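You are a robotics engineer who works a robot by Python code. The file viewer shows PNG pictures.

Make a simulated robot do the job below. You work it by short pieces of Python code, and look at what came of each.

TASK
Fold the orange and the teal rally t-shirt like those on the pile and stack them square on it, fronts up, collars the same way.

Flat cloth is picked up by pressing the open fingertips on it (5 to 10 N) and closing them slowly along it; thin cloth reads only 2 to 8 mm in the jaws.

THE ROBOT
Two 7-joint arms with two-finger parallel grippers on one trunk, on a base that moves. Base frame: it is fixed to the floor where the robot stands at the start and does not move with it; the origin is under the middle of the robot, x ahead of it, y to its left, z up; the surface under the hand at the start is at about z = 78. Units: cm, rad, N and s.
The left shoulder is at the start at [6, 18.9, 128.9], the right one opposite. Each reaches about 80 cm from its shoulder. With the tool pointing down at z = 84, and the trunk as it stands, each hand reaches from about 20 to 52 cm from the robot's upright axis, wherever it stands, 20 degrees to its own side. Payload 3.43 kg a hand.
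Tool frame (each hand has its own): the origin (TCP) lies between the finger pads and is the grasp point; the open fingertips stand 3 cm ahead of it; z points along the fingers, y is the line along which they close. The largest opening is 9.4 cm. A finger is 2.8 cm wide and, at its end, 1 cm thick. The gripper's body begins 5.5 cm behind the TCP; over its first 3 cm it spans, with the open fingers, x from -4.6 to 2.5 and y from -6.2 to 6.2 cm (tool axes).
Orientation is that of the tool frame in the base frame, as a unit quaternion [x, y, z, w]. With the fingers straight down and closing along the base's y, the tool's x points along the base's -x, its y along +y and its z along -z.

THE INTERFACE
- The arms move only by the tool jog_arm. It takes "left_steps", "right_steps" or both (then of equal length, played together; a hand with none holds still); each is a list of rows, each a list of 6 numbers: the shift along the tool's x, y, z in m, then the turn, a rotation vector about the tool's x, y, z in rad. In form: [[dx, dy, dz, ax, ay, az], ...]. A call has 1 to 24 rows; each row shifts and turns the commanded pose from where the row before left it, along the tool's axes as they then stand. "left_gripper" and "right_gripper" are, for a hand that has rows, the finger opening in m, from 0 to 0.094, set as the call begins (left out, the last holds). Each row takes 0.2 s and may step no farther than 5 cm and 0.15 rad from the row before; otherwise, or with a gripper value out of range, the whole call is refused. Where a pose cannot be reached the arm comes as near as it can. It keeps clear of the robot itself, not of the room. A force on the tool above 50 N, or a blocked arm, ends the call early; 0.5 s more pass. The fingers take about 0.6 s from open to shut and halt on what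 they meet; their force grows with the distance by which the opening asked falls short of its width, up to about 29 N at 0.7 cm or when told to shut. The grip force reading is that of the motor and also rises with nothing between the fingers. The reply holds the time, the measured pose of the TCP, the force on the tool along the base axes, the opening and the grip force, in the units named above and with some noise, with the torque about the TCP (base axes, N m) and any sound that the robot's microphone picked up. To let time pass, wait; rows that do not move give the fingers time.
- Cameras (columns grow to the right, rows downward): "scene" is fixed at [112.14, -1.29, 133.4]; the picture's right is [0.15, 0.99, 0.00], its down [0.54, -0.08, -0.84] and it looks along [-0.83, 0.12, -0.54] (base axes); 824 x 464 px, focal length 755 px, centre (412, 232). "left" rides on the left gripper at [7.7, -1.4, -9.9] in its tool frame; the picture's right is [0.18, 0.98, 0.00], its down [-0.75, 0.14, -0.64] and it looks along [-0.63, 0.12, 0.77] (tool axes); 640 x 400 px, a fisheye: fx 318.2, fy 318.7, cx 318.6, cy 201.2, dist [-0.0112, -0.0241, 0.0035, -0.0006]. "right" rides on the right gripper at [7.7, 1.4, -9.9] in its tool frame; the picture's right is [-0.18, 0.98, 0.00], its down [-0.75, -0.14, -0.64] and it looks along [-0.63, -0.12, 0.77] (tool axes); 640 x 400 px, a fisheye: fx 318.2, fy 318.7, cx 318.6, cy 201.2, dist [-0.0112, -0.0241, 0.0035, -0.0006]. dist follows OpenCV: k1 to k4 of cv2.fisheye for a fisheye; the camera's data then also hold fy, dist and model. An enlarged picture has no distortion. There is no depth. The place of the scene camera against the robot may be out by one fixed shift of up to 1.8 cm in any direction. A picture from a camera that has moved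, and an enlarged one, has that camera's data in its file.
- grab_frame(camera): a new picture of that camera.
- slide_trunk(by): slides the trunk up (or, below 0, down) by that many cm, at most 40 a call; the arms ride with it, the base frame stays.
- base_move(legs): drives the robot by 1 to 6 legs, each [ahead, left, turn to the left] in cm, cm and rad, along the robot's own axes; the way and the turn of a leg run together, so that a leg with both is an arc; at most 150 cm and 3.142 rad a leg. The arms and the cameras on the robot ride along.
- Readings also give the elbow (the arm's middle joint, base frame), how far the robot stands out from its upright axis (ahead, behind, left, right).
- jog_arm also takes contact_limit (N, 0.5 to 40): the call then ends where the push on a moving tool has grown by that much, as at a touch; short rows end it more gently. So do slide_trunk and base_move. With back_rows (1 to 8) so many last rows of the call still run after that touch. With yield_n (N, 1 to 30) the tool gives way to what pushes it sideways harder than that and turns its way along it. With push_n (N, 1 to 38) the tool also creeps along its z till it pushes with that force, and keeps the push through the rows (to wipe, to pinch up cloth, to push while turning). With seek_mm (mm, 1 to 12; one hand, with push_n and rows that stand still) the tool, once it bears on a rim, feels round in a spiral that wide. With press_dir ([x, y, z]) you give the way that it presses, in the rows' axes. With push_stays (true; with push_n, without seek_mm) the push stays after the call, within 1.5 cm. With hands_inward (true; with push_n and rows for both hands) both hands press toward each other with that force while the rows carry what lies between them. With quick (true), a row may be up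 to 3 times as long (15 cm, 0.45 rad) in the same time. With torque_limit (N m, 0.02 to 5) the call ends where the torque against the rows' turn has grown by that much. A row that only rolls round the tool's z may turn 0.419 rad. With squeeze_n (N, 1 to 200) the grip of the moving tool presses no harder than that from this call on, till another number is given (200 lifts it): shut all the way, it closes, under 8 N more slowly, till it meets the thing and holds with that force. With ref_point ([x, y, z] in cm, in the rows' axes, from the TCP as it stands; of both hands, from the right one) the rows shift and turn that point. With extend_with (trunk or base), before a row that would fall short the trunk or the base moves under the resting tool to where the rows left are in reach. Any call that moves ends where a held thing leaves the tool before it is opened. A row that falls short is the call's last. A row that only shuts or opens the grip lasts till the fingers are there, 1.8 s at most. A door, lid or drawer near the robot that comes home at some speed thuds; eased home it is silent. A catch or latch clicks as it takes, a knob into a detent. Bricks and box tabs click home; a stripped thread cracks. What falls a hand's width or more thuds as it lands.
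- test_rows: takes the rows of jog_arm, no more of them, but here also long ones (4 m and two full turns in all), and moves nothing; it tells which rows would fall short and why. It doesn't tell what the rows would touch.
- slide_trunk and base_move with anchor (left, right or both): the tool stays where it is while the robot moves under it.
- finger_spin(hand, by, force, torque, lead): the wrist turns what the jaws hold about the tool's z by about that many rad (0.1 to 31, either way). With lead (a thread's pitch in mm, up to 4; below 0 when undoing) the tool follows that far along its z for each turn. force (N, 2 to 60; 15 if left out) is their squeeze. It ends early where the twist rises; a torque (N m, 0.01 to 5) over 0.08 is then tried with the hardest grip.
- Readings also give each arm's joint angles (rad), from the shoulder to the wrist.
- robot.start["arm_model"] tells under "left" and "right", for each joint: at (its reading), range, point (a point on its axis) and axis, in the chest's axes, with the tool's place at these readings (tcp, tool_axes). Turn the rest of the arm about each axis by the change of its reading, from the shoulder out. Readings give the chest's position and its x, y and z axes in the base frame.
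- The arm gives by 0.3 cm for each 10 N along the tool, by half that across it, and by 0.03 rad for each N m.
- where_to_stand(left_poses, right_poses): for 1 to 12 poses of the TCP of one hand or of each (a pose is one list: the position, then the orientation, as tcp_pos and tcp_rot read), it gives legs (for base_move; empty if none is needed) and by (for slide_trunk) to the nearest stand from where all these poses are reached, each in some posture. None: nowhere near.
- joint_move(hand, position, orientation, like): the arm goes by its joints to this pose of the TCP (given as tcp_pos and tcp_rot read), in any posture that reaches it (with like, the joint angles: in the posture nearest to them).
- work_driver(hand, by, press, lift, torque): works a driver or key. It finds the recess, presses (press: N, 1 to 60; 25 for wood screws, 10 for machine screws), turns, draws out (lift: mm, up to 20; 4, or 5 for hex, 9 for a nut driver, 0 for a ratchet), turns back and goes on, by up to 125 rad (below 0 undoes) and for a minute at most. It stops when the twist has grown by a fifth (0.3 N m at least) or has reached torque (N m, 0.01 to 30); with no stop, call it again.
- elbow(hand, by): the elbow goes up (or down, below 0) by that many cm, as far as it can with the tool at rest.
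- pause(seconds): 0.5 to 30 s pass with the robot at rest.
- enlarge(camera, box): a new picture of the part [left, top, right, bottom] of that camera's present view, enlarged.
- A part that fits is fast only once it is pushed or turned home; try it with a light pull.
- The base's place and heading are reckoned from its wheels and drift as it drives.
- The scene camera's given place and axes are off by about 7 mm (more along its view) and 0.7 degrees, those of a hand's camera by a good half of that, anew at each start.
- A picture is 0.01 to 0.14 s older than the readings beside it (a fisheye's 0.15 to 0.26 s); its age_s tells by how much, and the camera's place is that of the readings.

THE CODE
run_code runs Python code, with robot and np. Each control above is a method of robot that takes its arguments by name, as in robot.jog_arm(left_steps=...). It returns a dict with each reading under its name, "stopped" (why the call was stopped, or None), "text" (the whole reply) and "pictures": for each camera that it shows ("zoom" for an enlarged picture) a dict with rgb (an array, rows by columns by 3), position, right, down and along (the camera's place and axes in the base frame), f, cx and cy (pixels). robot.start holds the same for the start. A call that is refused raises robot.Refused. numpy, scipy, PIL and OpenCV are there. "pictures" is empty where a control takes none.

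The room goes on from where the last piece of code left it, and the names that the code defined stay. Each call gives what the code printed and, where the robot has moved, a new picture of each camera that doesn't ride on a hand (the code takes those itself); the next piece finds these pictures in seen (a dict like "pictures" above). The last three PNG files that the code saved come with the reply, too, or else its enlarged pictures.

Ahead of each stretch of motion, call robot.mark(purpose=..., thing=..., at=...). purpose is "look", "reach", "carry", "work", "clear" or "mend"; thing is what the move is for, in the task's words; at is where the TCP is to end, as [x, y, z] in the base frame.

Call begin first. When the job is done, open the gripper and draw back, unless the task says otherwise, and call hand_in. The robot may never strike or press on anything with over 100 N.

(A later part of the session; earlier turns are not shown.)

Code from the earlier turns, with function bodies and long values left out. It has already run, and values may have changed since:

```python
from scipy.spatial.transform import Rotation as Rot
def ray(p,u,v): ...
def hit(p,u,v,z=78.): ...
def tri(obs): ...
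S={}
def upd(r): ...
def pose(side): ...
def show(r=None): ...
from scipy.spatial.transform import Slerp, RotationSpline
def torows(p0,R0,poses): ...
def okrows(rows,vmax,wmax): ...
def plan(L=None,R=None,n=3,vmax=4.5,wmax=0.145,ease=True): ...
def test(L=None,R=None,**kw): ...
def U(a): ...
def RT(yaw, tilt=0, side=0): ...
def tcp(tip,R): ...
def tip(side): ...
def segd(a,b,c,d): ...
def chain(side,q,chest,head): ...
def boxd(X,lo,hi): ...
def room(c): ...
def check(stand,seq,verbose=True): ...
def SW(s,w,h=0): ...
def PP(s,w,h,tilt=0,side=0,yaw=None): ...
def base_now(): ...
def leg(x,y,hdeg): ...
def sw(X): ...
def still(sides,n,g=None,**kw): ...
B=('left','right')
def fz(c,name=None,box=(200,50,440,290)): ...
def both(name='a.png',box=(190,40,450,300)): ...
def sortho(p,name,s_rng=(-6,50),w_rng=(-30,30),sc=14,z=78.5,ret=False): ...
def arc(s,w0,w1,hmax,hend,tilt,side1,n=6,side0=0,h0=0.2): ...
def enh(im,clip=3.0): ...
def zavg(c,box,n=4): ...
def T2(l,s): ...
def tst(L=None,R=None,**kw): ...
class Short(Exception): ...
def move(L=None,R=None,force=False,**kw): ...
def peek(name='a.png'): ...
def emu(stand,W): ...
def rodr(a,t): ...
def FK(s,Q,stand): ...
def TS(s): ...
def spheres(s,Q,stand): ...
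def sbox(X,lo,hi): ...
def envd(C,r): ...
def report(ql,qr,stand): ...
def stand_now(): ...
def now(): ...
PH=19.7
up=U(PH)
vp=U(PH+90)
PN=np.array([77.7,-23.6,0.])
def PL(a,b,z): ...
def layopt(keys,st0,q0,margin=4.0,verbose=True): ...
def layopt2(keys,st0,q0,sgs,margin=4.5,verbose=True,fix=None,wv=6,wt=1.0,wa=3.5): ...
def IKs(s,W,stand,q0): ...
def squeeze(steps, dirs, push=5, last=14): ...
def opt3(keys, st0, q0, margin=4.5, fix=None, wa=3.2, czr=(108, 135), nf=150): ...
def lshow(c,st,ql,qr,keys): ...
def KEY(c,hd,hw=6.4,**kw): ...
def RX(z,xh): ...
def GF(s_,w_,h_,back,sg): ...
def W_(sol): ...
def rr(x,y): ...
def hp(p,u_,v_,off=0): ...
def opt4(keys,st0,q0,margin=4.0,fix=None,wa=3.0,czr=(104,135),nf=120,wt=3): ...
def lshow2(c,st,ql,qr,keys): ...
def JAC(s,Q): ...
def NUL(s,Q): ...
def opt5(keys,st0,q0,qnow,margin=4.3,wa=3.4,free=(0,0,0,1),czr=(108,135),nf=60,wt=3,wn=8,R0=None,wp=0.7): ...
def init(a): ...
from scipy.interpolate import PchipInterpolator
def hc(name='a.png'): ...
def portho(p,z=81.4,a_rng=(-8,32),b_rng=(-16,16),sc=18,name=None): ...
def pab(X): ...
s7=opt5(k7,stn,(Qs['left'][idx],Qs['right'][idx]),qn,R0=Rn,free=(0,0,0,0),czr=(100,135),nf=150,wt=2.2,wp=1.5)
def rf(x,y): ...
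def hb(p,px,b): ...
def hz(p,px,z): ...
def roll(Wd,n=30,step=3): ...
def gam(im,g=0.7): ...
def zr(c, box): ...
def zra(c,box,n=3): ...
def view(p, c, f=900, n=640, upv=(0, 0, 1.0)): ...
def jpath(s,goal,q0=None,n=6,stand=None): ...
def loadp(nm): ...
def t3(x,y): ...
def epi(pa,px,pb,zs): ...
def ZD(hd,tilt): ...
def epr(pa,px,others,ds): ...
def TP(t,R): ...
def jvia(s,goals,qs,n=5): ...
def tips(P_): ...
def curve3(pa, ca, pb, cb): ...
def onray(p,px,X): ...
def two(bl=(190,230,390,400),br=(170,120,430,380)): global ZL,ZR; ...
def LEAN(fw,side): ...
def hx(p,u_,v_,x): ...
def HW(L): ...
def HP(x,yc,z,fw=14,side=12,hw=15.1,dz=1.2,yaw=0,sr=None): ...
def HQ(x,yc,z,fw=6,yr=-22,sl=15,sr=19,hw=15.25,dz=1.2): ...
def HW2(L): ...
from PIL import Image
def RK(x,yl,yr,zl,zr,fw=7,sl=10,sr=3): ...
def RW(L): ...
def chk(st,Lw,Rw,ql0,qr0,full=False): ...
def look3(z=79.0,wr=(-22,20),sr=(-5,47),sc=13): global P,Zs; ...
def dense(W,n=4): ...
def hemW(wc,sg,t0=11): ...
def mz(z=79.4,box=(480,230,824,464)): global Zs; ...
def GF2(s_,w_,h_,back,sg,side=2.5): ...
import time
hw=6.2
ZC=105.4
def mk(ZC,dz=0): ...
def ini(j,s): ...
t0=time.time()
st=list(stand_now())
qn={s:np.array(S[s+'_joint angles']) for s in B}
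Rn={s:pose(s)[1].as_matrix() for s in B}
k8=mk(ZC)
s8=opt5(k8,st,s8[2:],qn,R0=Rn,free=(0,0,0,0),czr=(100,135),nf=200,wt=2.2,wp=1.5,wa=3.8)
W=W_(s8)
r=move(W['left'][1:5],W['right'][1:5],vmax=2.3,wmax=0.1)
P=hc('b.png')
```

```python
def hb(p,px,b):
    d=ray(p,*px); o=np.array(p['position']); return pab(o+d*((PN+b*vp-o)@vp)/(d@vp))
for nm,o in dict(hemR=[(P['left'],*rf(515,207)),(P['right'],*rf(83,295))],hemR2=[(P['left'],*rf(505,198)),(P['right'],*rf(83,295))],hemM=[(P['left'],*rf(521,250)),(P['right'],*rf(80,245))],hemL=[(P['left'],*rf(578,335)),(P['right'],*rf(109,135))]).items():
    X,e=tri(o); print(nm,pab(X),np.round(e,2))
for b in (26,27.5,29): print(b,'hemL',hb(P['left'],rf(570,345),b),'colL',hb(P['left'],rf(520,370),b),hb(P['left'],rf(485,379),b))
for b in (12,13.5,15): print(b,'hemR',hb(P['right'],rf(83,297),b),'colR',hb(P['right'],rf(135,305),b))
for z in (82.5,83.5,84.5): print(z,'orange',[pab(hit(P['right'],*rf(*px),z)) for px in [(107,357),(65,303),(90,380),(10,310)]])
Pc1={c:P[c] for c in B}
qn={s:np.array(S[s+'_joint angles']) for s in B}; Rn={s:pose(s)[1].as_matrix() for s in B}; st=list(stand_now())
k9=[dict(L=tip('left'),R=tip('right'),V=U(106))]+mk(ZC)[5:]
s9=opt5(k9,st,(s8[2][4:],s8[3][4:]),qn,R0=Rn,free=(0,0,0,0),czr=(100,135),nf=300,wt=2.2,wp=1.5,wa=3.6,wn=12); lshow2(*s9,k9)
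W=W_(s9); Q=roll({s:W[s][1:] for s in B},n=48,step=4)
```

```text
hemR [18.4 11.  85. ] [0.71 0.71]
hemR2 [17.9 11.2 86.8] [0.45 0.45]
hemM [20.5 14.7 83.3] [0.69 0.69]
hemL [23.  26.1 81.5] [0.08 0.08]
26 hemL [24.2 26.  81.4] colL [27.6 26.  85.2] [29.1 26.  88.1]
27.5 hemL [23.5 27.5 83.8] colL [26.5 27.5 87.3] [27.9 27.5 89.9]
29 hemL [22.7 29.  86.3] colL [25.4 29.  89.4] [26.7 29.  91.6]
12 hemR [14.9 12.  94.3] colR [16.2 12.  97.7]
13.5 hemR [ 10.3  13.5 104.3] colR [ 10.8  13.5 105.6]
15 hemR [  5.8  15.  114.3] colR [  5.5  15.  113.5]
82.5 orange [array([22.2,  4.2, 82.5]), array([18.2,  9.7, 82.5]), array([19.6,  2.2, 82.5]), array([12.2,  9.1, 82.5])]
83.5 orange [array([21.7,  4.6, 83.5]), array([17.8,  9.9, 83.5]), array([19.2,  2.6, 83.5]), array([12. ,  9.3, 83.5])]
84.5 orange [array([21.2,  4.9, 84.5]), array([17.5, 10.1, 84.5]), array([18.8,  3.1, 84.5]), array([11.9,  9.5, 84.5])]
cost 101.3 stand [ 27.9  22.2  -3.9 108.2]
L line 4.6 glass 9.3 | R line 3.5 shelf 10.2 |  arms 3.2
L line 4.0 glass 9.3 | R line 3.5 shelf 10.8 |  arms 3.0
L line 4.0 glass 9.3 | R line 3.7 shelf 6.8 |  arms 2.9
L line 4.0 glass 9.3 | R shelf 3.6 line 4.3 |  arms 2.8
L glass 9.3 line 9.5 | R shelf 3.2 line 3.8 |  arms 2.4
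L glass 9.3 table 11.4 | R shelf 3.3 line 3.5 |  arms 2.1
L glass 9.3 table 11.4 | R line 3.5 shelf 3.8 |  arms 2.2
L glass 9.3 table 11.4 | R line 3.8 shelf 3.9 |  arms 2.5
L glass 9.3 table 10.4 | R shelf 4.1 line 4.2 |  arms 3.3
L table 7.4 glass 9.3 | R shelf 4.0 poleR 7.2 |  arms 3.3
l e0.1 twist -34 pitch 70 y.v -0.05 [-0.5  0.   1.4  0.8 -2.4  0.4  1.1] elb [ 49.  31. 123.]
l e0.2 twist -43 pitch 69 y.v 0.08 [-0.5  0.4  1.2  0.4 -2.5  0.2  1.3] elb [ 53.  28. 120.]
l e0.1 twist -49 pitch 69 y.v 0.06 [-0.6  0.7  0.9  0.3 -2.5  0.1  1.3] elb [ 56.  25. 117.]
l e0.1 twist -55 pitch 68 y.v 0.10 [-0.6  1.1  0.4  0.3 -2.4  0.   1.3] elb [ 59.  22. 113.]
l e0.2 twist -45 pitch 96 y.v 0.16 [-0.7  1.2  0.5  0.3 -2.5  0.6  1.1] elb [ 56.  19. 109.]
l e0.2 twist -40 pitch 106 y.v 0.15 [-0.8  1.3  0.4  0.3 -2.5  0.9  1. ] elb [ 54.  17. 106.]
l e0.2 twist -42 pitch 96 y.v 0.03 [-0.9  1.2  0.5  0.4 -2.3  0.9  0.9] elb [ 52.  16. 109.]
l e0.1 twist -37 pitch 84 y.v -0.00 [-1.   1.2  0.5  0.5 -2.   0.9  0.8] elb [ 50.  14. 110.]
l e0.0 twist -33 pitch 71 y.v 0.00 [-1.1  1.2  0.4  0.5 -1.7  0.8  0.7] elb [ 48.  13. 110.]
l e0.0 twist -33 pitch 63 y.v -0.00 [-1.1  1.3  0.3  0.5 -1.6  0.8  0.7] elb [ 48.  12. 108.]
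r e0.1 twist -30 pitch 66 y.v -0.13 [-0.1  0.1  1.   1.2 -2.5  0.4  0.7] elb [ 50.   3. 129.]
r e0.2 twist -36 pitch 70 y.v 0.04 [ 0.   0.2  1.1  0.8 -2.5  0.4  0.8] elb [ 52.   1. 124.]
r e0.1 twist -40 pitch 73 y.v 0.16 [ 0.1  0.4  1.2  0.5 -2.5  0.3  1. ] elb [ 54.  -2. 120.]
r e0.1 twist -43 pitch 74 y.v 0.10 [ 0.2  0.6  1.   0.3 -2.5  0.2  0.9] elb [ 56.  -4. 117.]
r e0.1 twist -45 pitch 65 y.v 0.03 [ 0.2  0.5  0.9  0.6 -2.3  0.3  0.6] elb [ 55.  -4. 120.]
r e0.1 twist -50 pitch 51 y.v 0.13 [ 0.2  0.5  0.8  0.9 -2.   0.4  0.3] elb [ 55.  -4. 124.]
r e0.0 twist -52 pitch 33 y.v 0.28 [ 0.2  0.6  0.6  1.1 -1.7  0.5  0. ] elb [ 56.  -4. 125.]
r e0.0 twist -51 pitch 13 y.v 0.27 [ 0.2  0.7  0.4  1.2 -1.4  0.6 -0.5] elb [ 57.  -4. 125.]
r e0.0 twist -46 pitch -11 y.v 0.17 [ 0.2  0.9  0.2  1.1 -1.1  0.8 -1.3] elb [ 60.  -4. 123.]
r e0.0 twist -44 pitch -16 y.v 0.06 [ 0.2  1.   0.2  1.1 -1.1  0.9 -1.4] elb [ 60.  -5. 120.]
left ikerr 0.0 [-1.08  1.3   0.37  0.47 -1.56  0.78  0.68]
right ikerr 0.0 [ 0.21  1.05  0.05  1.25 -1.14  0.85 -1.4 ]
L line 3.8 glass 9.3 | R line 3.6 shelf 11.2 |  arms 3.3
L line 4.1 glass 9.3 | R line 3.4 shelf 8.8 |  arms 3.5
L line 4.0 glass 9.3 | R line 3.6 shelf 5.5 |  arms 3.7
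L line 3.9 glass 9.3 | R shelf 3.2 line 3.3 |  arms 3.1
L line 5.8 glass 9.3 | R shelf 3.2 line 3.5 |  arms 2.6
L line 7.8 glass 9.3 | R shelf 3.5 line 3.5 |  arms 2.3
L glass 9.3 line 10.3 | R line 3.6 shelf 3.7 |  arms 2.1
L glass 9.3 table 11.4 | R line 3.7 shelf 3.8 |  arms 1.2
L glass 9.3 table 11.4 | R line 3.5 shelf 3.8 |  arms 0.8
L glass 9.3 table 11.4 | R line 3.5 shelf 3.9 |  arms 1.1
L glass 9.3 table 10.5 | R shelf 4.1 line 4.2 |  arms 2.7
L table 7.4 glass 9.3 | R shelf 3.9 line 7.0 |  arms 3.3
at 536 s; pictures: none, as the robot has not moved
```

```python
ok=tst(W['left'][1:4],W['right'][1:4],vmax=1.8,wmax=0.09); print(ok)
if ok[0]:
    r=move(W['left'][1:4],W['right'][1:4],vmax=1.8,wmax=0.09)
    print(pab(tip('left')),pab(tip('right')))
    P=hc('b.png')
```

```text
(True, 'every row is in reach')
left [ 96.08  -7.33 105.91] z [ 0.78 -0.59 -0.21] y [0.43 0.26 0.86] F [3.0, -3.7, -0.4] gap 0.65 g 25.1 elb [58.59, 21.9, 113.71] q [-0.61  1.1   0.39  0.32 -2.25  0.03  1.18]
right [ 99.67 -19.63 105.97] z [ 0.89 -0.41 -0.19] y [-0.2   0.03 -0.98] F [-3.8, 6.6, 0.3] gap 0.68 g 22.1 elb [57.1, -4.11, 121.6] q [ 0.21  0.64  0.7   0.78 -2.73  0.38  1.16]
base [27.39, 22.61, -0.068] chest [27.95, 22.08, 108.15] t 540.2
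err {'left': (array([0.1 , 0.04, 0.03]), 0.013), 'right': (array([-0.08, -0.  ,  0.12]), 0.004)}
[ 24.4   6.7 105.3] [ 24.1  -5.7 105.4]
at 541 s; pictures: scene, b.png
```

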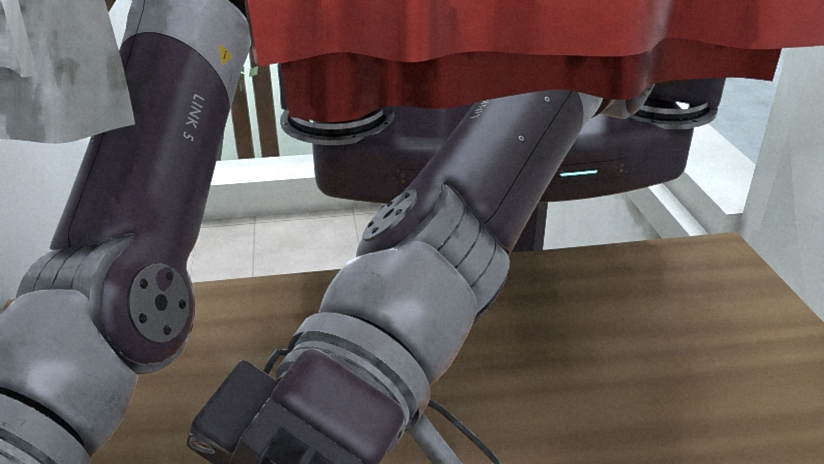

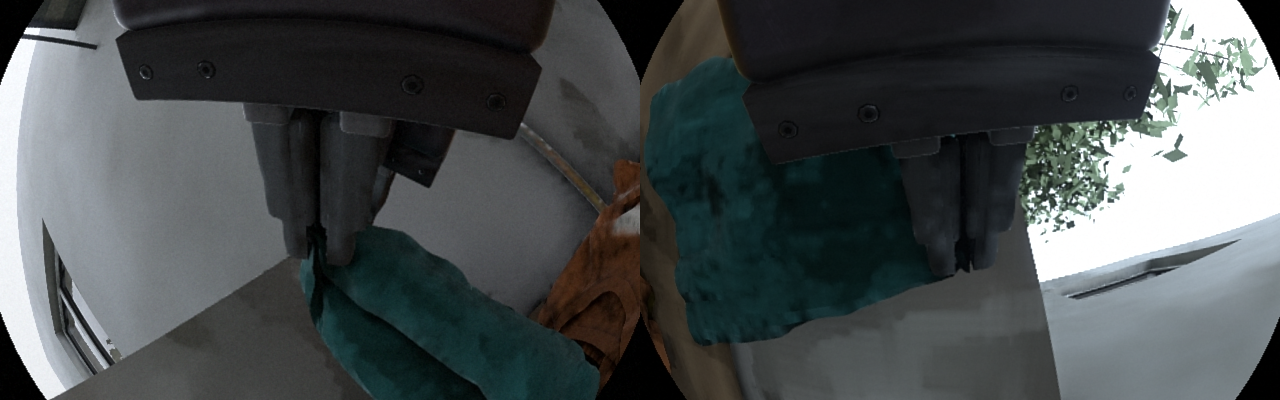

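```python
for z in (83.5,84.5,85.5): print(z,'hemR',pab(hit(P['right'],*rf(58,343),z)),'hem mid',pab(hit(P['right'],*rf(36,250),z)),'hemL',pab(hit(P['right'],*rf(12,97),z)),'| Lcam',[pab(hit(P['left'],*rf(*px),z)) for px in [(597,372),(575,340),(530,320)]])
print('orange collar',[pab(hit(P['left'],*rf(*px),83.3)) for px in [(545,318),(600,295),(560,285),(612,345)]])
qn={s:np.array(S[s+'_joint angles']) for s in B}; Rn={s:pose(s)[1].as_matrix() for s in B}; st=list(stand_now())
hw=6.0
AZ=np.array([(24.25,105.35),(21,103.7),(17,101.6),(13,99.1),(9,96.1),(5.3,92.1),(3.2,87.8)])
f_=PchipInterpolator(np.arange(7),AZ); T_=np.arange(1,13)/2
k10=[dict(L=tip('left'),R=tip('right'),V=U(PH+90))]+[KEY(PL(f_(t)[0],0.4,f_(t)[1]),PH,hw+0.2*max(t-4,0)/2,hang=1 if t<3.6 else 0.3 if t<4.6 else 0) for t in T_]
qi=[PchipInterpolator(np.arange(7),np.vstack([qn[s],s9[j][4:]]))(np.r_[0,T_]) for j,s in((2,'left'),(3,'right'))]
s10=opt5(k10,st,qi,qn,R0=Rn,free=(0,0,0,0),czr=(100,135),nf=300,wt=2.2,wp=1.5,wa=3.6,wn=14,margin=4.0); lshow2(*s10,k10)
W=W_(s10); Q=roll({s:W[s][1:] for s in B},n=36,step=3); print(tst(W['left'][1:],W['right'][1:],vmax=1.5,wmax=0.08))
```

```text
83.5 hemR [23.3 -9.8 83.5] hem mid [24.5 -2.5 83.5] hemL [23.6 10.2 83.5] | Lcam [array([20.8,  3.9, 83.5]), array([19.7, -1.4, 83.5]), array([ 20.3, -11. ,  83.5])]
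84.5 hemR [22.7 -9.5 84.5] hem mid [23.9 -2.5 84.5] hemL [23.   9.7 84.5] | Lcam [array([20.9,  4.8, 84.5]), array([19.8, -0.2, 84.5]), array([20.4, -9.3, 84.5])]
85.5 hemR [22.1 -9.2 85.5] hem mid [23.3 -2.5 85.5] hemL [22.4  9.2 85.5] | Lcam [array([21. ,  5.7, 85.5]), array([20. ,  0.9, 85.5]), array([20.5, -7.7, 85.5])]
orange collar [array([19.2, -8.7, 83.3]), array([15.1, -2.1, 83.3]), array([ 15.3, -10.1,  83.3]), array([18.6,  3.4, 83.3])]
cost 131.6 stand [ 28.   22.1  -3.9 108.2]
L line 3.5 glass 9.4 | R line 3.0 shelf 4.2 |  arms 2.4
L line 7.7 glass 9.4 | R line 2.9 shelf 3.2 |  arms 2.3
L line 9.1 glass 9.4 | R shelf 3.1 line 3.3 |  arms 2.3
L glass 9.4 line 11.1 | R shelf 3.0 line 3.4 |  arms 2.2
L glass 9.4 table 11.4 | R shelf 3.2 line 3.3 |  arms 2.0
L glass 9.4 table 11.4 | R shelf 3.2 line 3.3 |  arms 2.2
L glass 9.4 table 11.4 | R shelf 3.4 line 3.5 |  arms 2.1
L glass 9.4 table 11.4 | R line 3.4 shelf 3.6 |  arms 2.3
L glass 9.4 table 11.4 | R line 3.5 shelf 3.6 |  arms 2.4
L glass 9.4 table 11.4 | R line 3.5 shelf 3.8 |  arms 2.8
L glass 9.4 table 10.6 | R line 3.8 shelf 3.9 |  arms 3.3
L glass 9.4 table 9.5 | R shelf 3.8 line 5.2 |  arms 3.4
L table 8.0 glass 9.4 | R shelf 3.7 line 7.0 |  arms 3.4
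l e0.2 twist -56 pitch 65 y.v 0.08 [-0.6  1.1  0.3  0.3 -2.3 -0.   1.2] elb [ 59.  22. 113.]
l e0.2 twist -47 pitch 91 y.v 0.04 [-0.7  1.2  0.4  0.3 -2.4  0.5  1. ] elb [ 57.  19. 110.]
l e0.2 twist -45 pitch 95 y.v 0.14 [-0.7  1.2  0.5  0.3 -2.5  0.6  1.1] elb [ 56.  19. 110.]
l e0.2 twist -43 pitch 102 y.v 0.25 [-0.8  1.3  0.4  0.3 -2.5  0.7  1.2] elb [ 55.  18. 108.]
l e0.2 twist -40 pitch 106 y.v 0.17 [-0.8  1.4  0.4  0.3 -2.5  0.9  1. ] elb [ 54.  17. 106.]
l e0.2 twist -43 pitch 103 y.v 0.09 [-0.8  1.2  0.5  0.4 -2.5  0.9  1. ] elb [ 53.  17. 108.]
l e0.2 twist -42 pitch 97 y.v 0.02 [-0.9  1.2  0.5  0.4 -2.4  0.9  0.9] elb [ 52.  16. 109.]
l e0.2 twist -40 pitch 91 y.v -0.00 [-0.9  1.2  0.5  0.5 -2.2  0.9  0.8] elb [ 51.  15. 109.]
l e0.1 twist -37 pitch 83 y.v -0.00 [-1.   1.2  0.5  0.5 -2.   0.8  0.8] elb [ 50.  14. 110.]
l e0.1 twist -35 pitch 77 y.v 0.00 [-1.   1.2  0.4  0.5 -1.8  0.9  0.7] elb [ 49.  13. 110.]
l e0.0 twist -32 pitch 71 y.v 0.01 [-1.1  1.3  0.3  0.5 -1.7  0.9  0.7] elb [ 48.  12. 109.]
l e0.0 twist -31 pitch 65 y.v 0.00 [-1.1  1.3  0.3  0.5 -1.6  0.8  0.6] elb [ 48.  12. 109.]
l e0.0 twist -31 pitch 61 y.v 0.00 [-1.1  1.3  0.3  0.5 -1.5  0.8  0.6] elb [ 48.  12. 108.]
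r e0.1 twist -46 pitch 71 y.v 0.12 [ 0.2  0.7  0.7  0.7 -2.5  0.4  0.9] elb [ 58.  -4. 121.]
r e0.1 twist -43 pitch 67 y.v 0.15 [ 0.2  0.6  0.8  0.7 -2.5  0.3  0.9] elb [ 56.  -4. 121.]
r e0.1 twist -45 pitch 64 y.v 0.10 [ 0.2  0.5  0.8  0.7 -2.4  0.3  0.7] elb [ 56.  -4. 122.]
r e0.1 twist -47 pitch 59 y.v 0.08 [ 0.2  0.5  0.8  0.9 -2.3  0.3  0.5] elb [ 55.  -4. 123.]
r e0.0 twist -49 pitch 51 y.v 0.12 [ 0.2  0.5  0.7  1.  -2.1  0.4  0.3] elb [ 55.  -4. 125.]
r e0.0 twist -50 pitch 43 y.v 0.23 [ 0.2  0.5  0.7  1.1 -1.9  0.4  0.3] elb [ 55.  -4. 125.]
r e0.0 twist -51 pitch 35 y.v 0.25 [ 0.2  0.5  0.6  1.1 -1.7  0.5  0.1] elb [ 56.  -4. 126.]
r e0.0 twist -51 pitch 24 y.v 0.28 [ 0.2  0.6  0.5  1.2 -1.5  0.5 -0.2] elb [ 56.  -4. 126.]
r e0.0 twist -50 pitch 13 y.v 0.24 [ 0.2  0.7  0.4  1.2 -1.4  0.6 -0.6] elb [ 57.  -4. 126.]
r e0.0 twist -48 pitch 1 y.v 0.22 [ 0.2  0.8  0.3  1.2 -1.2  0.7 -0.9] elb [ 58.  -4. 125.]
r e0.0 twist -44 pitch -11 y.v 0.10 [ 0.2  0.9  0.2  1.2 -1.1  0.8 -1.4] elb [ 60.  -5. 123.]
r e0.0 twist -43 pitch -14 y.v 0.03 [ 0.2  0.9  0.2  1.2 -1.1  0.9 -1.5] elb [ 60.  -5. 122.]
r e0.0 twist -43 pitch -16 y.v 0.02 [ 0.2  1.   0.2  1.1 -1.1  0.9 -1.5] elb [ 60.  -5. 120.]
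left ikerr 0.0 [-1.09  1.32  0.32  0.44 -1.45  0.8   0.59]
right ikerr 0.0 [ 0.21  1.05  0.04  1.26 -1.12  0.85 -1.47]
L line 5.2 glass 9.4 | R line 3.0 shelf 3.1 |  arms 3.1
L line 6.1 glass 9.4 | R shelf 3.0 line 3.4 |  arms 3.0
L line 7.1 glass 9.4 | R shelf 3.2 line 3.3 |  arms 2.6
L line 8.7 glass 9.4 | R shelf 3.3 line 3.4 |  arms 2.2
L glass 9.4 line 11.2 | R line 3.4 shelf 3.5 |  arms 2.1
L glass 9.4 table 11.4 | R line 3.4 shelf 3.5 |  arms 1.6
L glass 9.4 table 11.4 | R line 3.3 shelf 3.7 |  arms 1.4
L glass 9.4 table 11.4 | R line 3.4 shelf 3.8 |  arms 0.5
L glass 9.4 table 11.4 | R line 3.5 shelf 3.7 |  arms 0.5
L glass 9.4 table 11.3 | R line 3.5 shelf 3.8 |  arms 2.1
L glass 9.4 table 10.2 | R shelf 3.8 line 4.2 |  arms 3.3
L table 8.0 glass 9.4 | R shelf 3.6 line 6.8 |  arms 3.4
(True, 'every row is in reach')
at 541 s; pictures: scene
```

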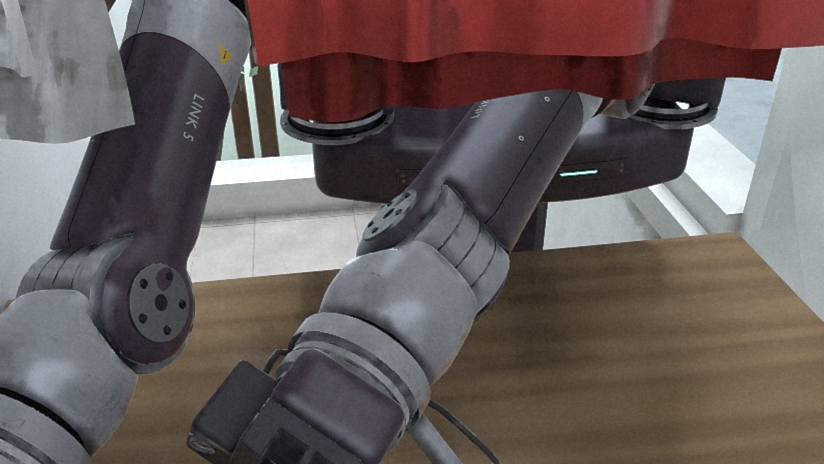

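```python
def path2(Wd,n,ease=True):
    K={s:[pose(s)]+list(Wd[s]) for s in B}; m=len(K['left'])
    d=[max(max(np.linalg.norm(K[s][i+1][0]-K[s][i][0]),22*(K[s][i][1].inv()*K[s][i+1][1]).magnitude(),1e-3) for s in B) for i in range(m-1)]
    t=np.r_[0,np.cumsum(d)]; L=t[-1]; t/=L
    a=np.arange(1,n+1)/n
    if ease: a=np.clip(0.45*a+0.55*(0.5-0.5*np.cos(np.pi*a)),0,1)
    out={}
    for s in B:
        f=PchipInterpolator(t,np.array([k[0]+3*k[1].apply([0,0,1.]) for k in K[s]])); sl=Slerp(t,Rot.concatenate([k[1] for k in K[s]]))
        out[s]=[TP(f(x),sl(x)) for x in a]
    return out,L
def roll2(PS,step=3):
    stn=stand_now(); Q={}
    for s in B: Q[s],e=IKs(s,PS[s],stn,S[s+'_joint angles']); print(s,'ikerr',max(e),Q[s][-1].round(2))
    report(Q['left'][step-1::step],Q['right'][step-1::step],stn); return Q
def go2(PS,test=False,**kw):
    a={s+'_steps':torows(*pose(s),PS[s]) for s in B}
    t=robot.test_rows(**a)['text']
    if test or 'every row is in reach' not in t: print(t); return None
    r=upd(robot.jog_arm(**a,**kw)); print(r['stopped']); show(r); return r
PS,L=path2({s:W[s][1:] for s in B},24); print(L); Q=roll2(PS,2); go2(PS,test=True)
print([round(np.linalg.norm((a[0]+3*a[1].apply([0,0,1.]))-(b[0]+3*b[1].apply([0,0,1.]))),1) for a,b in zip(PS['left'],PS['right'])])
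ZL=zra('left',(400,180,640,400)); ZR=zra('right',(0,50,250,380))
Image.fromarray(np.hstack([enh(gam(ZL['rgb'][::-1,::-1],.55),2),enh(gam(ZR['rgb'][::-1,::-1],.55),2)])).save('a.png')
```

```text
54.03810218386011
left ikerr 0.0 [-1.09  1.32  0.32  0.44 -1.45  0.8   0.59]
right ikerr 0.0 [ 0.21  1.04  0.05  1.25 -1.11  0.85 -1.47]
L line 5.1 glass 9.4 | R line 3.2 shelf 3.3 |  arms 2.3
L line 6.0 glass 9.4 | R line 2.8 shelf 3.3 |  arms 1.9
L line 7.4 glass 9.4 | R line 2.7 shelf 3.2 |  arms 2.2
L glass 9.4 line 10.5 | R shelf 3.0 line 3.4 |  arms 2.2
L glass 9.4 table 11.4 | R line 3.3 shelf 3.3 |  arms 2.1
L glass 9.4 table 11.4 | R shelf 3.4 line 3.5 |  arms 2.2
L glass 9.4 table 11.4 | R line 3.4 shelf 3.5 |  arms 2.4
L glass 9.4 table 11.4 | R line 3.4 shelf 3.7 |  arms 2.7
L glass 9.4 table 11.2 | R line 3.5 shelf 3.7 |  arms 3.0
L glass 9.4 table 10.7 | R line 3.6 shelf 3.9 |  arms 3.3
L glass 9.4 table 9.6 | R shelf 3.7 line 5.0 |  arms 3.4
L table 8.0 glass 9.4 | R shelf 3.6 line 6.8 |  arms 3.4
every row is in reach
[np.float64(12.4), np.float64(12.4), np.float64(12.3), np.float64(12.3), np.float64(12.2), np.float64(12.1), np.float64(12.1), np.float64(12.1), np.float64(12.1), np.float64(12.1), np.float64(12.0), np.float64(12.0), np.float64(12.0), np.float64(12.0), np.float64(12.0), np.float64(12.1), np.float64(12.1), np.float64(12.2), np.float64(12.2), np.float64(12.2), np.float64(12.2), np.float64(12.3), np.float64(12.4), np.float64(12.4)]
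at 541 s; pictures: scene, a.png
```

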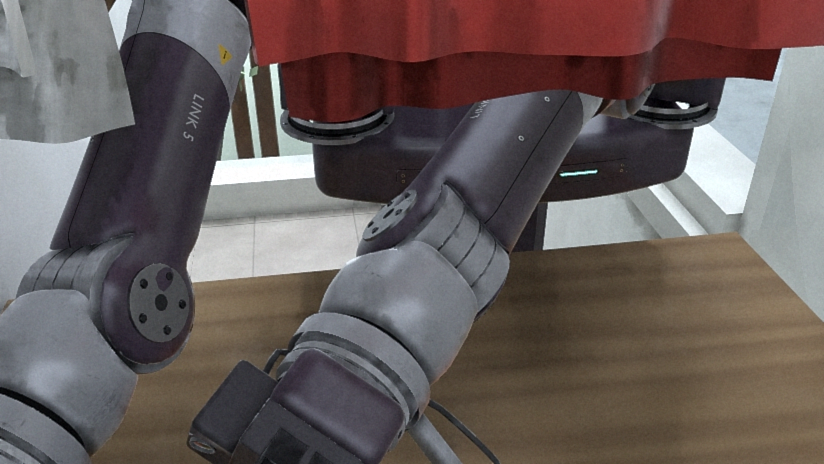

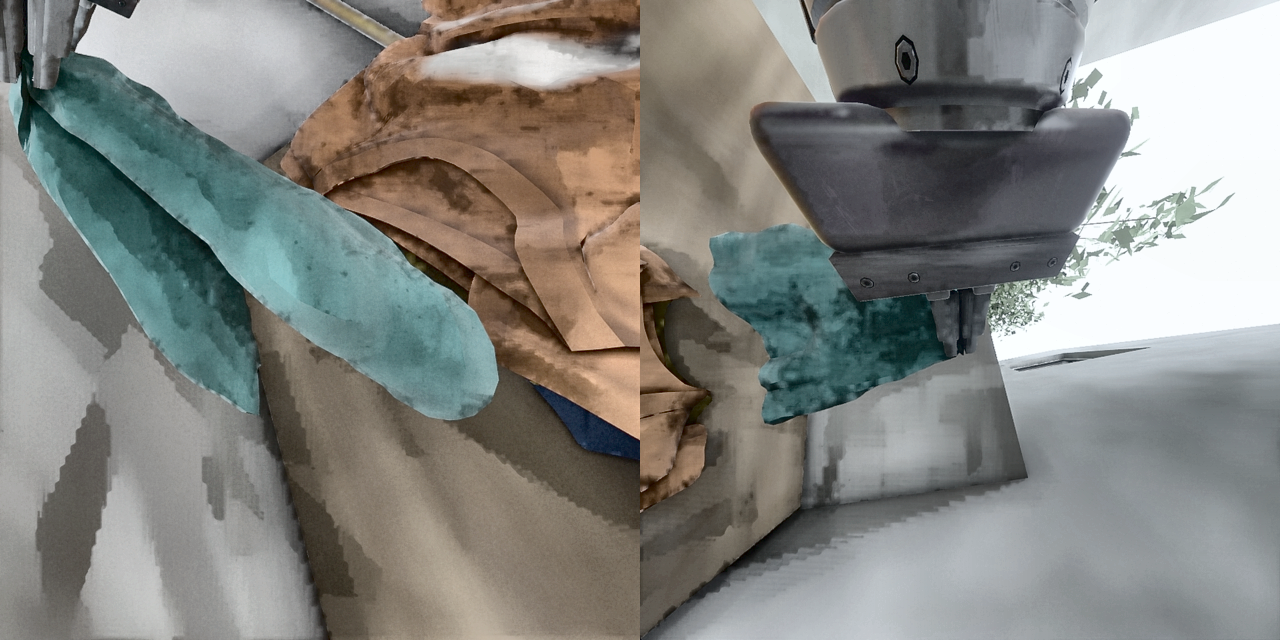

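```python
for nm,o in dict(hemL=[(ZL,*rr(492,395)),(ZR,*rr(72,240))],hemL2=[(ZL,*rr(455,418)),(ZR,*rr(90,236))],hemL3=[(ZL,*rr(480,315)),(ZR,*rr(72,285))],orR=[(ZL,*rr(312,190)),(ZR,*rr(70,393))],orL=[(ZL,*rr(572,350)),(ZR,*rr(58,295))],orRR=[(ZL,*rr(282,168)),(ZR,*rr(66,435))]).items():
    X,e=tri(o); print(nm,pab(X),np.round(e,2))
for a_ in (21,22,23,24):
    def ha(p,px,a):
        d=ray(p,*px); o=np.array(p['position']); return pab(o+d*((PN+a*up-o)@up)/(d@up))
    print(a_,[ha(ZR,rr(*px),a_) for px in [(128,420),(122,370),(110,325),(72,290),(70,240)]])
print(pab(ZL['position']),pab(ZR['position']))
```

```text
hemL [22.7  8.4 86.4] [0.46 0.46]
hemL2 [23.7  8.9 87. ] [0.71 0.71]
hemL3 [21.5  5.1 84.8] [0.64 0.64]
orR [20.2 -4.4 84.6] [0.09 0.09]
orL [21.1  4.9 82.8] [1.29 1.29]
orRR [19.6 -7.6 84.6] [0.21 0.21]
21 [array([21. , -8.1, 87.6]), array([21. , -3.7, 88.7]), array([21. ,  0.3, 89. ]), array([21. ,  3.8, 86.8]), array([21. ,  7.5, 88.1])]
22 [array([22. , -8.6, 85.9]), array([22. , -3.8, 87.1]), array([22. ,  0.5, 87.4]), array([22. ,  4.3, 85. ]), array([22. ,  8.4, 86.5])]
23 [array([23. , -9.1, 84.2]), array([23. , -3.9, 85.5]), array([23. ,  0.7, 85.9]), array([23. ,  4.9, 83.2]), array([23. ,  9.2, 84.9])]
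24 [array([24. , -9.7, 82.5]), array([24. , -4. , 83.9]), array([24. ,  0.9, 84.3]), array([24. ,  5.4, 81.5]), array([24. , 10.1, 83.2])]
[ 22.4  21.4 102.9] [  9.5  -2.3 107. ]
at 541 s; pictures: none, as the robot has not moved
```

```python
AZ=np.array([(24.25,105.35),(23.3,103.9),(20.8,102.9),(17,101.2),(13,98.9),(9,96.0),(5.3,92.1),(3.0,87.8)])
f_=PchipInterpolator(np.arange(8),AZ); T_=np.r_[1,1.5,np.arange(4,15)/2]
k10=[dict(L=tip('left'),R=tip('right'),V=U(PH+90))]+[KEY(PL(f_(t)[0],0.3,f_(t)[1]),PH,hw+0.2*max(t-5,0)/2,hang=1 if t<4.6 else 0.3 if t<5.6 else 0) for t in T_]
qi=[np.vstack([s10[j][:1],s10[j][:1]*0.5+s10[j][1:2]*0.5,s10[j][1:]]) for j in (2,3)]
s11=opt5(k10,st,qi,qn,R0=Rn,free=(0,0,0,0),czr=(100,135),nf=300,wt=2.2,wp=1.5,wa=3.6,wn=14,margin=4.0); print(s11[0])
W=W_(s11)
PS,L=path2({s:W[s][1:] for s in B},24); Q=roll2(PS,3)
PS,L=path2({s:W[s][1:8] for s in B},22); print(L); Q=roll2(PS,4); go2(PS,test=True)
print([pab((a[0]+3*a[1].apply([0,0,1.])+b[0]+3*b[1].apply([0,0,1.]))/2).tolist() for a,b in list(zip(PS['left'],PS['right']))[1::3]])
```

```text
138.4651708298985
left ikerr 0.0 [-1.09  1.33  0.31  0.45 -1.46  0.8   0.6 ]
right ikerr 0.0 [ 0.21  1.04  0.05  1.26 -1.12  0.85 -1.47]
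L line 6.4 glass 9.4 | R line 3.2 shelf 3.3 |  arms 1.9
L line 8.3 glass 9.4 | R shelf 3.0 line 3.2 |  arms 2.3
L glass 9.4 table 11.4 | R shelf 3.0 line 3.6 |  arms 2.1
L glass 9.4 table 11.4 | R shelf 3.4 line 3.6 |  arms 2.2
L glass 9.4 table 11.4 | R line 3.3 shelf 3.6 |  arms 2.6
L glass 9.4 table 11.1 | R line 3.5 shelf 3.7 |  arms 3.0
L glass 9.4 table 10.3 | R shelf 3.7 line 4.1 |  arms 3.4
L table 8.0 glass 9.4 | R shelf 3.5 line 6.9 |  arms 3.4
25.737586891900243
left ikerr 0.0 [-0.89  1.19  0.61  0.31 -2.33  0.83  0.84]
right ikerr 0.0 [ 0.21  0.65  0.35  1.31 -1.84  0.46  0.18]
L line 5.9 glass 9.4 | R shelf 3.3 line 3.4 |  arms 2.1
L line 7.6 glass 9.4 | R line 3.1 shelf 3.2 |  arms 2.0
L glass 9.4 line 9.9 | R shelf 3.0 line 3.6 |  arms 2.4
L glass 9.4 table 11.4 | R shelf 3.2 line 3.5 |  arms 2.1
L glass 9.4 table 11.4 | R shelf 3.3 line 3.5 |  arms 2.2
every row is in reach
[[24.0, 0.4, 104.8], [23.5, 0.2, 103.9], [22.9, 0.3, 103.6], [21.7, 0.4, 103.1], [18.6, 0.4, 101.9], [16.8, 0.4, 101.0], [14.2, 0.4, 99.6]]
at 541 s; pictures: scene
```

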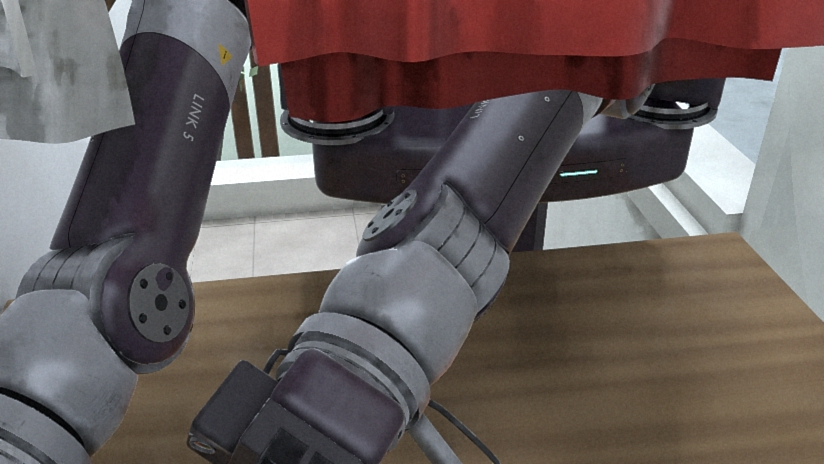

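```python
PS,L=path2({s:W[s][1:8] for s in B},18)
r=go2(PS); print(pab(tip('left')),pab(tip('right')))
P=hc('b.png')
ZL=zra('left',(350,130,640,400)); ZR=zra('right',(0,50,300,380))
Image.fromarray(np.hstack([enh(gam(ZL['rgb'][::-1,::-1],.55),2),enh(gam(ZR['rgb'][::-1,::-1],.55),2)])).save('a.png')
```

```text
None
left [ 85.05 -12.01  98.67] z [ 0.92 -0.38  0.09] y [-0.11 -0.02  0.99] F [1.7, -1.7, 0.3] gap 0.65 g 24.8 elb [51.79, 16.4, 108.6] q [-0.9   1.18  0.58  0.36 -2.34  0.85  0.85]
right [ 90.05 -22.69 100.57] z [ 0.59 -0.62 -0.52] y [-0.61  0.07 -0.79] F [-2.7, 4.4, -0.2] gap 0.68 g 22.6 elb [55.98, -3.7, 127.08] q [ 0.21  0.61  0.42  1.26 -1.81  0.46  0.16]
base [27.39, 22.61, -0.068] chest [27.88, 22.07, 108.5] t 545.1
[13.   6.4 98.9] [13.  -5.6 99. ]
at 546 s; pictures: scene, b.png, a.png
```

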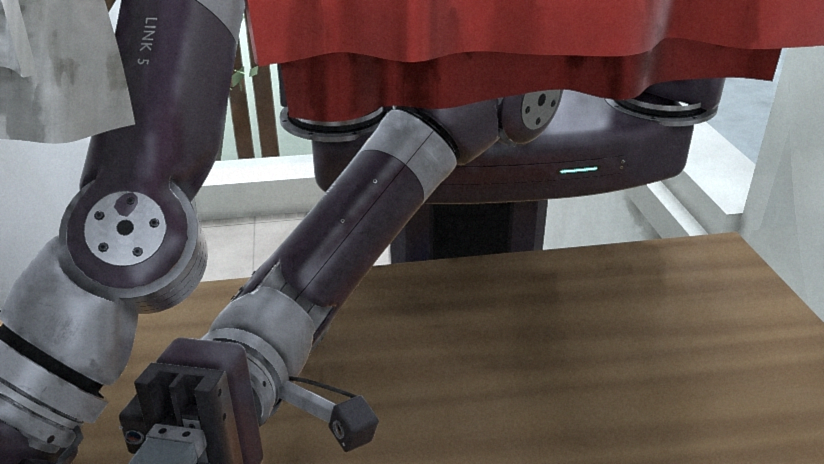

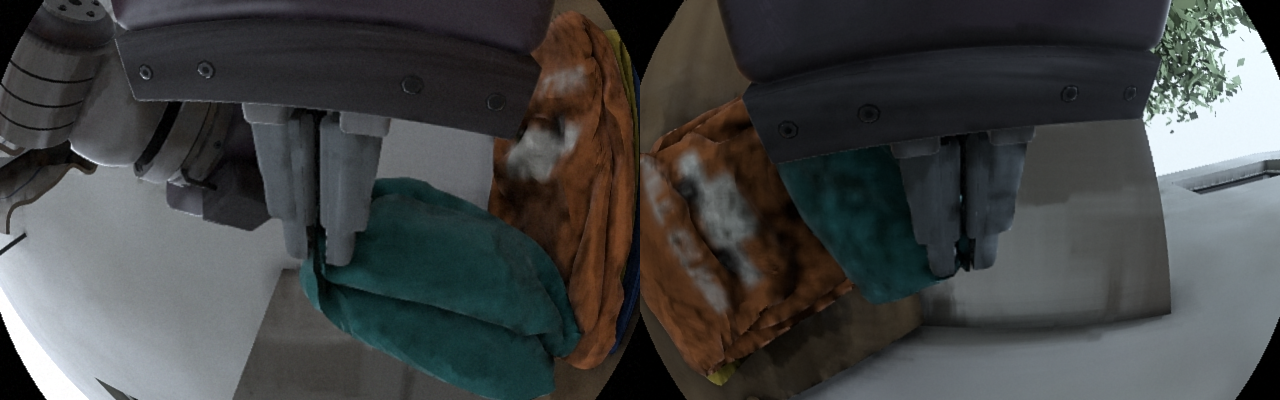

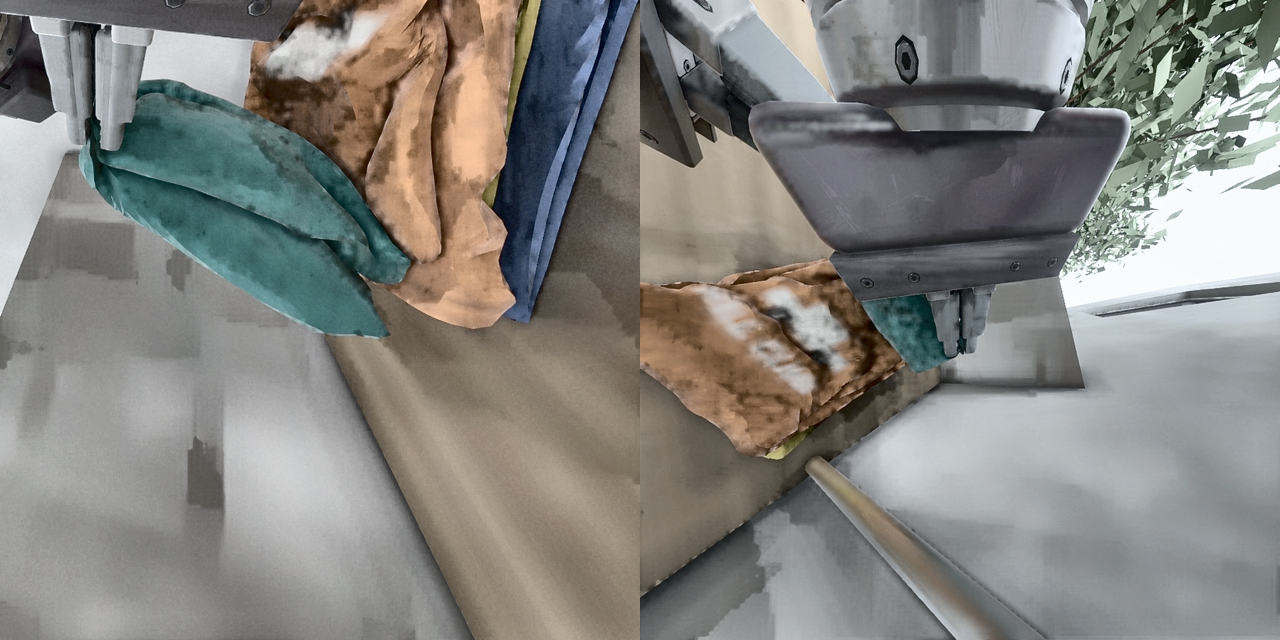

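```python
print(pab(ZL['position']),pab(ZR['position']))
for b in (6,7,8,9): print(b,'hemL',hb(ZL,rr(405,272),b),'colL',hb(ZL,rr(387,335),b),'orange corner',hb(ZL,rr(480,327),b),'blue',hb(ZL,rr(528,320),b))
for z in (83.5,84.5): print(z,'right edge teal',pab(hit(ZR,*rr(275,371),z)),'orange near R',pab(hit(ZR,*rr(115,455),z)),'near mid',pab(hit(ZR,*rr(30,380),z)),'right side',pab(hit(ZR,*rr(220,392),z)))
print('yellow',pab(hit(ZR,*rr(138,459),81)))
Image.fromarray(np.hstack([gam(portho(P['right'],84.3)),gam(portho(P['left'],84.0))])).save('c.png')
```

```text
[ 9.3 20.8 96.7] [  1.9   0.4 107.4]
6 hemL [20.5  6.  81.9] colL [24.5  6.  82.1] orange corner [23.2  6.  78. ] blue [22.4  6.  76.1]
7 hemL [19.7  7.  82.9] colL [23.5  7.  83.1] orange corner [22.2  7.  79.3] blue [21.5  7.  77.5]
8 hemL [19.   8.  83.9] colL [22.5  8.  84.1] orange corner [21.3  8.  80.5] blue [20.6  8.  78.9]
9 hemL [18.2  9.  84.9] colL [21.4  9.  85.1] orange corner [20.3  9.  81.8] blue [19.7  9.  80.3]
83.5 right edge teal [ 17.5 -13.   83.5] orange near R [ 0.2 -6.9 83.5] near mid [ 0.3  1.5 83.5] right side [ 8.8 -8.8 83.5]
84.5 right edge teal [ 16.9 -12.4  84.5] orange near R [ 0.3 -6.6 84.5] near mid [ 0.4  1.4 84.5] right side [ 8.5 -8.5 84.5]
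yellow [ 0.7 -9.5 81. ]
at 546 s; pictures: c.png
```

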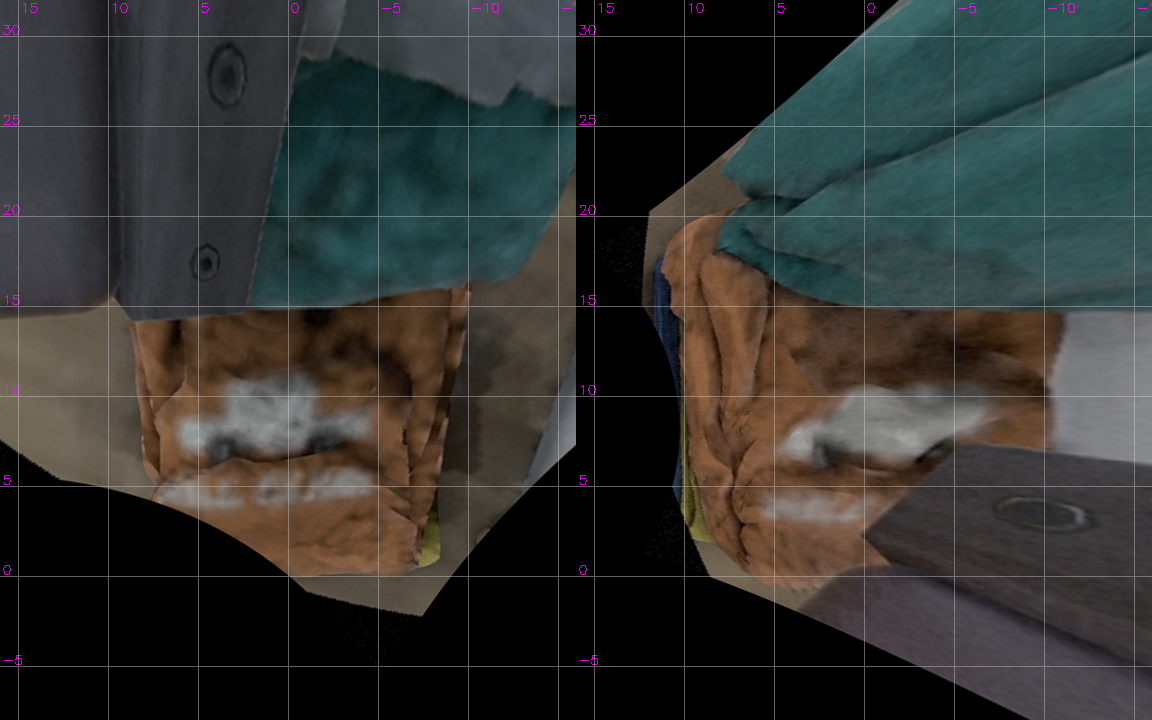

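```python
ZL2=zra('left',(510,280,620,390),5); ZR2=zra('right',(170,220,290,330),5)
Image.fromarray(np.hstack([enh(gam(ZL2['rgb'][::-1,::-1],.5),2),enh(gam(ZR2['rgb'][::-1,::-1],.45),2)])).save('a.png')
```

```text
at 546 s; pictures: a.png
```

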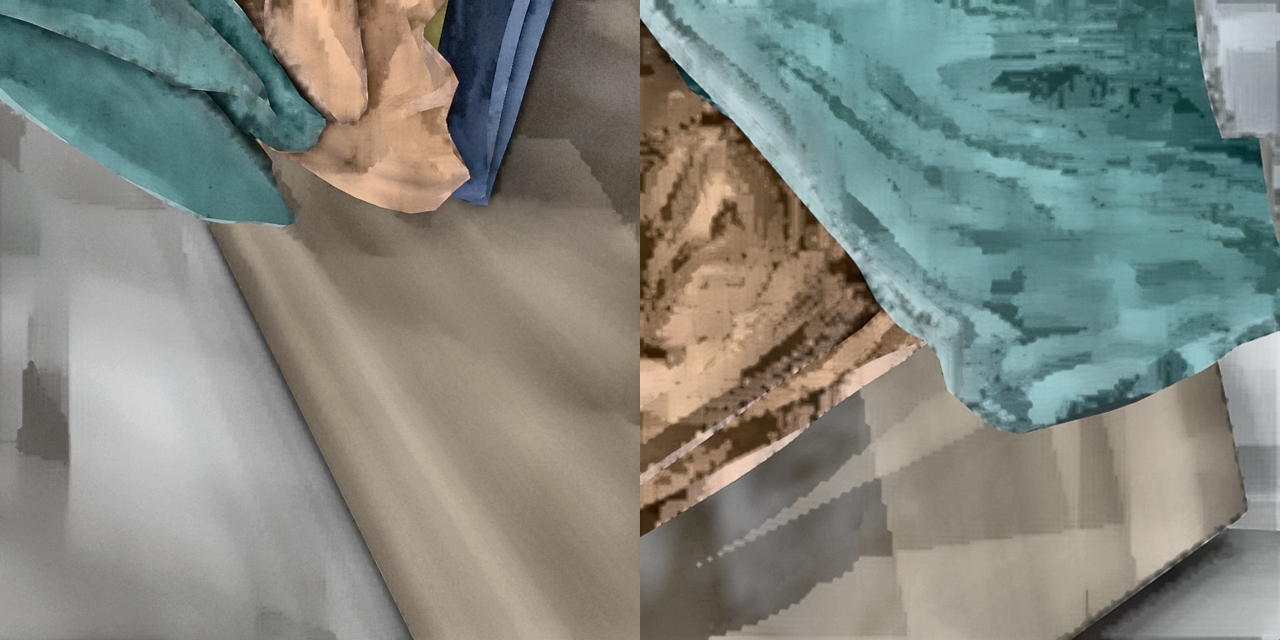

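```python
qn={s:np.array(S[s+'_joint angles']) for s in B}; Rn={s:pose(s)[1].as_matrix() for s in B}; st=list(stand_now())
AZ=np.array([(13,98.95),(9,96.0),(5.2,92.2),(2.7,87.8)])
f_=PchipInterpolator(np.arange(4),AZ); T_=np.arange(1,7)/2
k11=[dict(L=tip('left'),R=tip('right'),V=U(PH+90))]+[KEY(PL(f_(t)[0],0.4+0.1*t,f_(t)[1]),PH,6.0+0.07*t,hang=0.3 if t<1.6 else 0) for t in T_]
s12=opt5(k11,st,[s11[j][7:] for j in (2,3)],qn,R0=Rn,free=(0,0,0,0),czr=(100,135),nf=300,wt=2.6,wp=1.5,wa=3.4,wn=14,margin=3.8); lshow2(*s12,k11)
W=W_(s12)
PS,L=path2({s:W[s][1:] for s in B},18); Q=roll2(PS,3); go2(PS,test=True)
PS,L=path2({s:W[s][1:5] for s in B},13); print(L)
r=go2(PS); print(pab(tip('left')),pab(tip('right')))
P=hc('b.png')
ZL=zra('left',(300,130,640,400)); ZR=zra('right',(100,50,480,380))
Image.fromarray(np.hstack([enh(gam(ZL['rgb'][::-1,::-1],.55),2),enh(gam(ZR['rgb'][::-1,::-1],.55),2)])).save('a.png')
```

```text
cost 45.2 stand [ 27.9  22.1  -3.9 108.5]
L glass 9.4 table 11.8 | R line 3.3 shelf 3.4 |  arms 2.3
L glass 9.4 table 11.8 | R line 3.3 shelf 3.5 |  arms 2.4
L glass 9.4 table 11.8 | R line 3.4 shelf 3.4 |  arms 2.6
L glass 9.4 shelf 11.6 | R line 3.4 shelf 3.5 |  arms 2.7
L glass 9.4 shelf 9.9 | R shelf 3.7 line 3.7 |  arms 3.2
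L glass 9.4 shelf 9.4 | R shelf 3.7 line 5.0 |  arms 3.4
L glass 9.4 table 9.5 | R shelf 3.6 line 6.9 |  arms 3.3
l e0.1 twist -41 pitch 97 y.v 0.02 [-0.9  1.2  0.6  0.4 -2.3  0.9  0.8] elb [ 52.  16. 108.]
l e0.1 twist -40 pitch 88 y.v -0.01 [-0.9  1.1  0.6  0.4 -2.2  0.8  0.8] elb [ 51.  15. 110.]
l e0.1 twist -35 pitch 82 y.v -0.00 [-1.   1.2  0.5  0.5 -1.9  0.9  0.7] elb [ 49.  14. 110.]
l e0.1 twist -32 pitch 74 y.v -0.00 [-1.   1.2  0.4  0.5 -1.7  0.9  0.6] elb [ 49.  13. 110.]
l e0.0 twist -29 pitch 65 y.v 0.01 [-1.1  1.3  0.3  0.5 -1.5  0.8  0.5] elb [ 48.  12. 110.]
l e0.0 twist -27 pitch 57 y.v 0.01 [-1.1  1.3  0.2  0.5 -1.3  0.8  0.5] elb [ 48.  12. 110.]
l e0.0 twist -27 pitch 53 y.v 0.01 [-1.1  1.4  0.2  0.5 -1.2  0.8  0.5] elb [ 48.  12. 109.]
r e0.0 twist -51 pitch 34 y.v 0.28 [ 0.2  0.6  0.4  1.2 -1.8  0.5  0.1] elb [ 56.  -4. 127.]
r e0.0 twist -51 pitch 24 y.v 0.28 [ 0.2  0.7  0.3  1.3 -1.6  0.5 -0.2] elb [ 57.  -4. 127.]
r e0.0 twist -49 pitch 14 y.v 0.25 [ 0.2  0.7  0.2  1.3 -1.4  0.6 -0.5] elb [ 57.  -4. 127.]
r e0.0 twist -47 pitch 3 y.v 0.16 [ 0.2  0.8  0.2  1.3 -1.2  0.7 -1. ] elb [ 58.  -4. 126.]
r e0.0 twist -44 pitch -9 y.v 0.07 [ 0.2  0.9  0.1  1.2 -1.1  0.8 -1.4] elb [ 59.  -5. 124.]
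r e0.0 twist -43 pitch -14 y.v 0.03 [ 0.2  1.   0.1  1.2 -1.1  0.9 -1.5] elb [ 60.  -5. 122.]
r e0.0 twist -43 pitch -17 y.v 0.01 [ 0.2  1.   0.1  1.2 -1.1  0.9 -1.5] elb [ 61.  -5. 121.]
left ikerr 0.0 [-1.08  1.36  0.18  0.49 -1.22  0.8   0.46]
right ikerr 0.0 [ 0.21  1.03  0.08  1.25 -1.11  0.86 -1.5 ]
L glass 9.4 table 11.8 | R line 3.4 shelf 3.4 |  arms 2.3
L glass 9.4 table 11.8 | R line 3.4 shelf 3.4 |  arms 2.6
L glass 9.4 table 11.8 | R line 3.3 shelf 3.5 |  arms 2.7
L glass 9.4 shelf 10.4 | R line 3.4 shelf 3.6 |  arms 3.0
L glass 9.4 shelf 9.5 | R shelf 3.6 line 4.5 |  arms 3.3
L glass 9.4 table 9.5 | R shelf 3.6 line 6.8 |  arms 3.3
every row is in reach
23.348349802297733
None
left [ 77.54 -14.68  93.29] z [ 0.91 -0.18 -0.37] y [0.4  0.15 0.9 ] F [-0.1, -1.0, -0.4] gap 0.62 g 24.4 elb [47.99, 12.49, 110.7] q [-1.07  1.25  0.29  0.5  -1.46  0.86  0.54]
right [ 84.14 -24.85  94.3 ] z [ 0.13 -0.69 -0.71] y [-0.96 -0.27  0.09] F [-0.9, 2.0, 0.3] gap 0.65 g 21.6 elb [59.2, -4.39, 124.3] q [ 0.2   0.93  0.06  1.29 -1.08  0.8  -1.38]
base [27.39, 22.61, -0.068] chest [27.87, 22.07, 108.5] t 549.6
[ 5.2  7.  92.2] [ 5.3 -5.4 92.2]
at 550 s; pictures: scene, b.png, a.png
```

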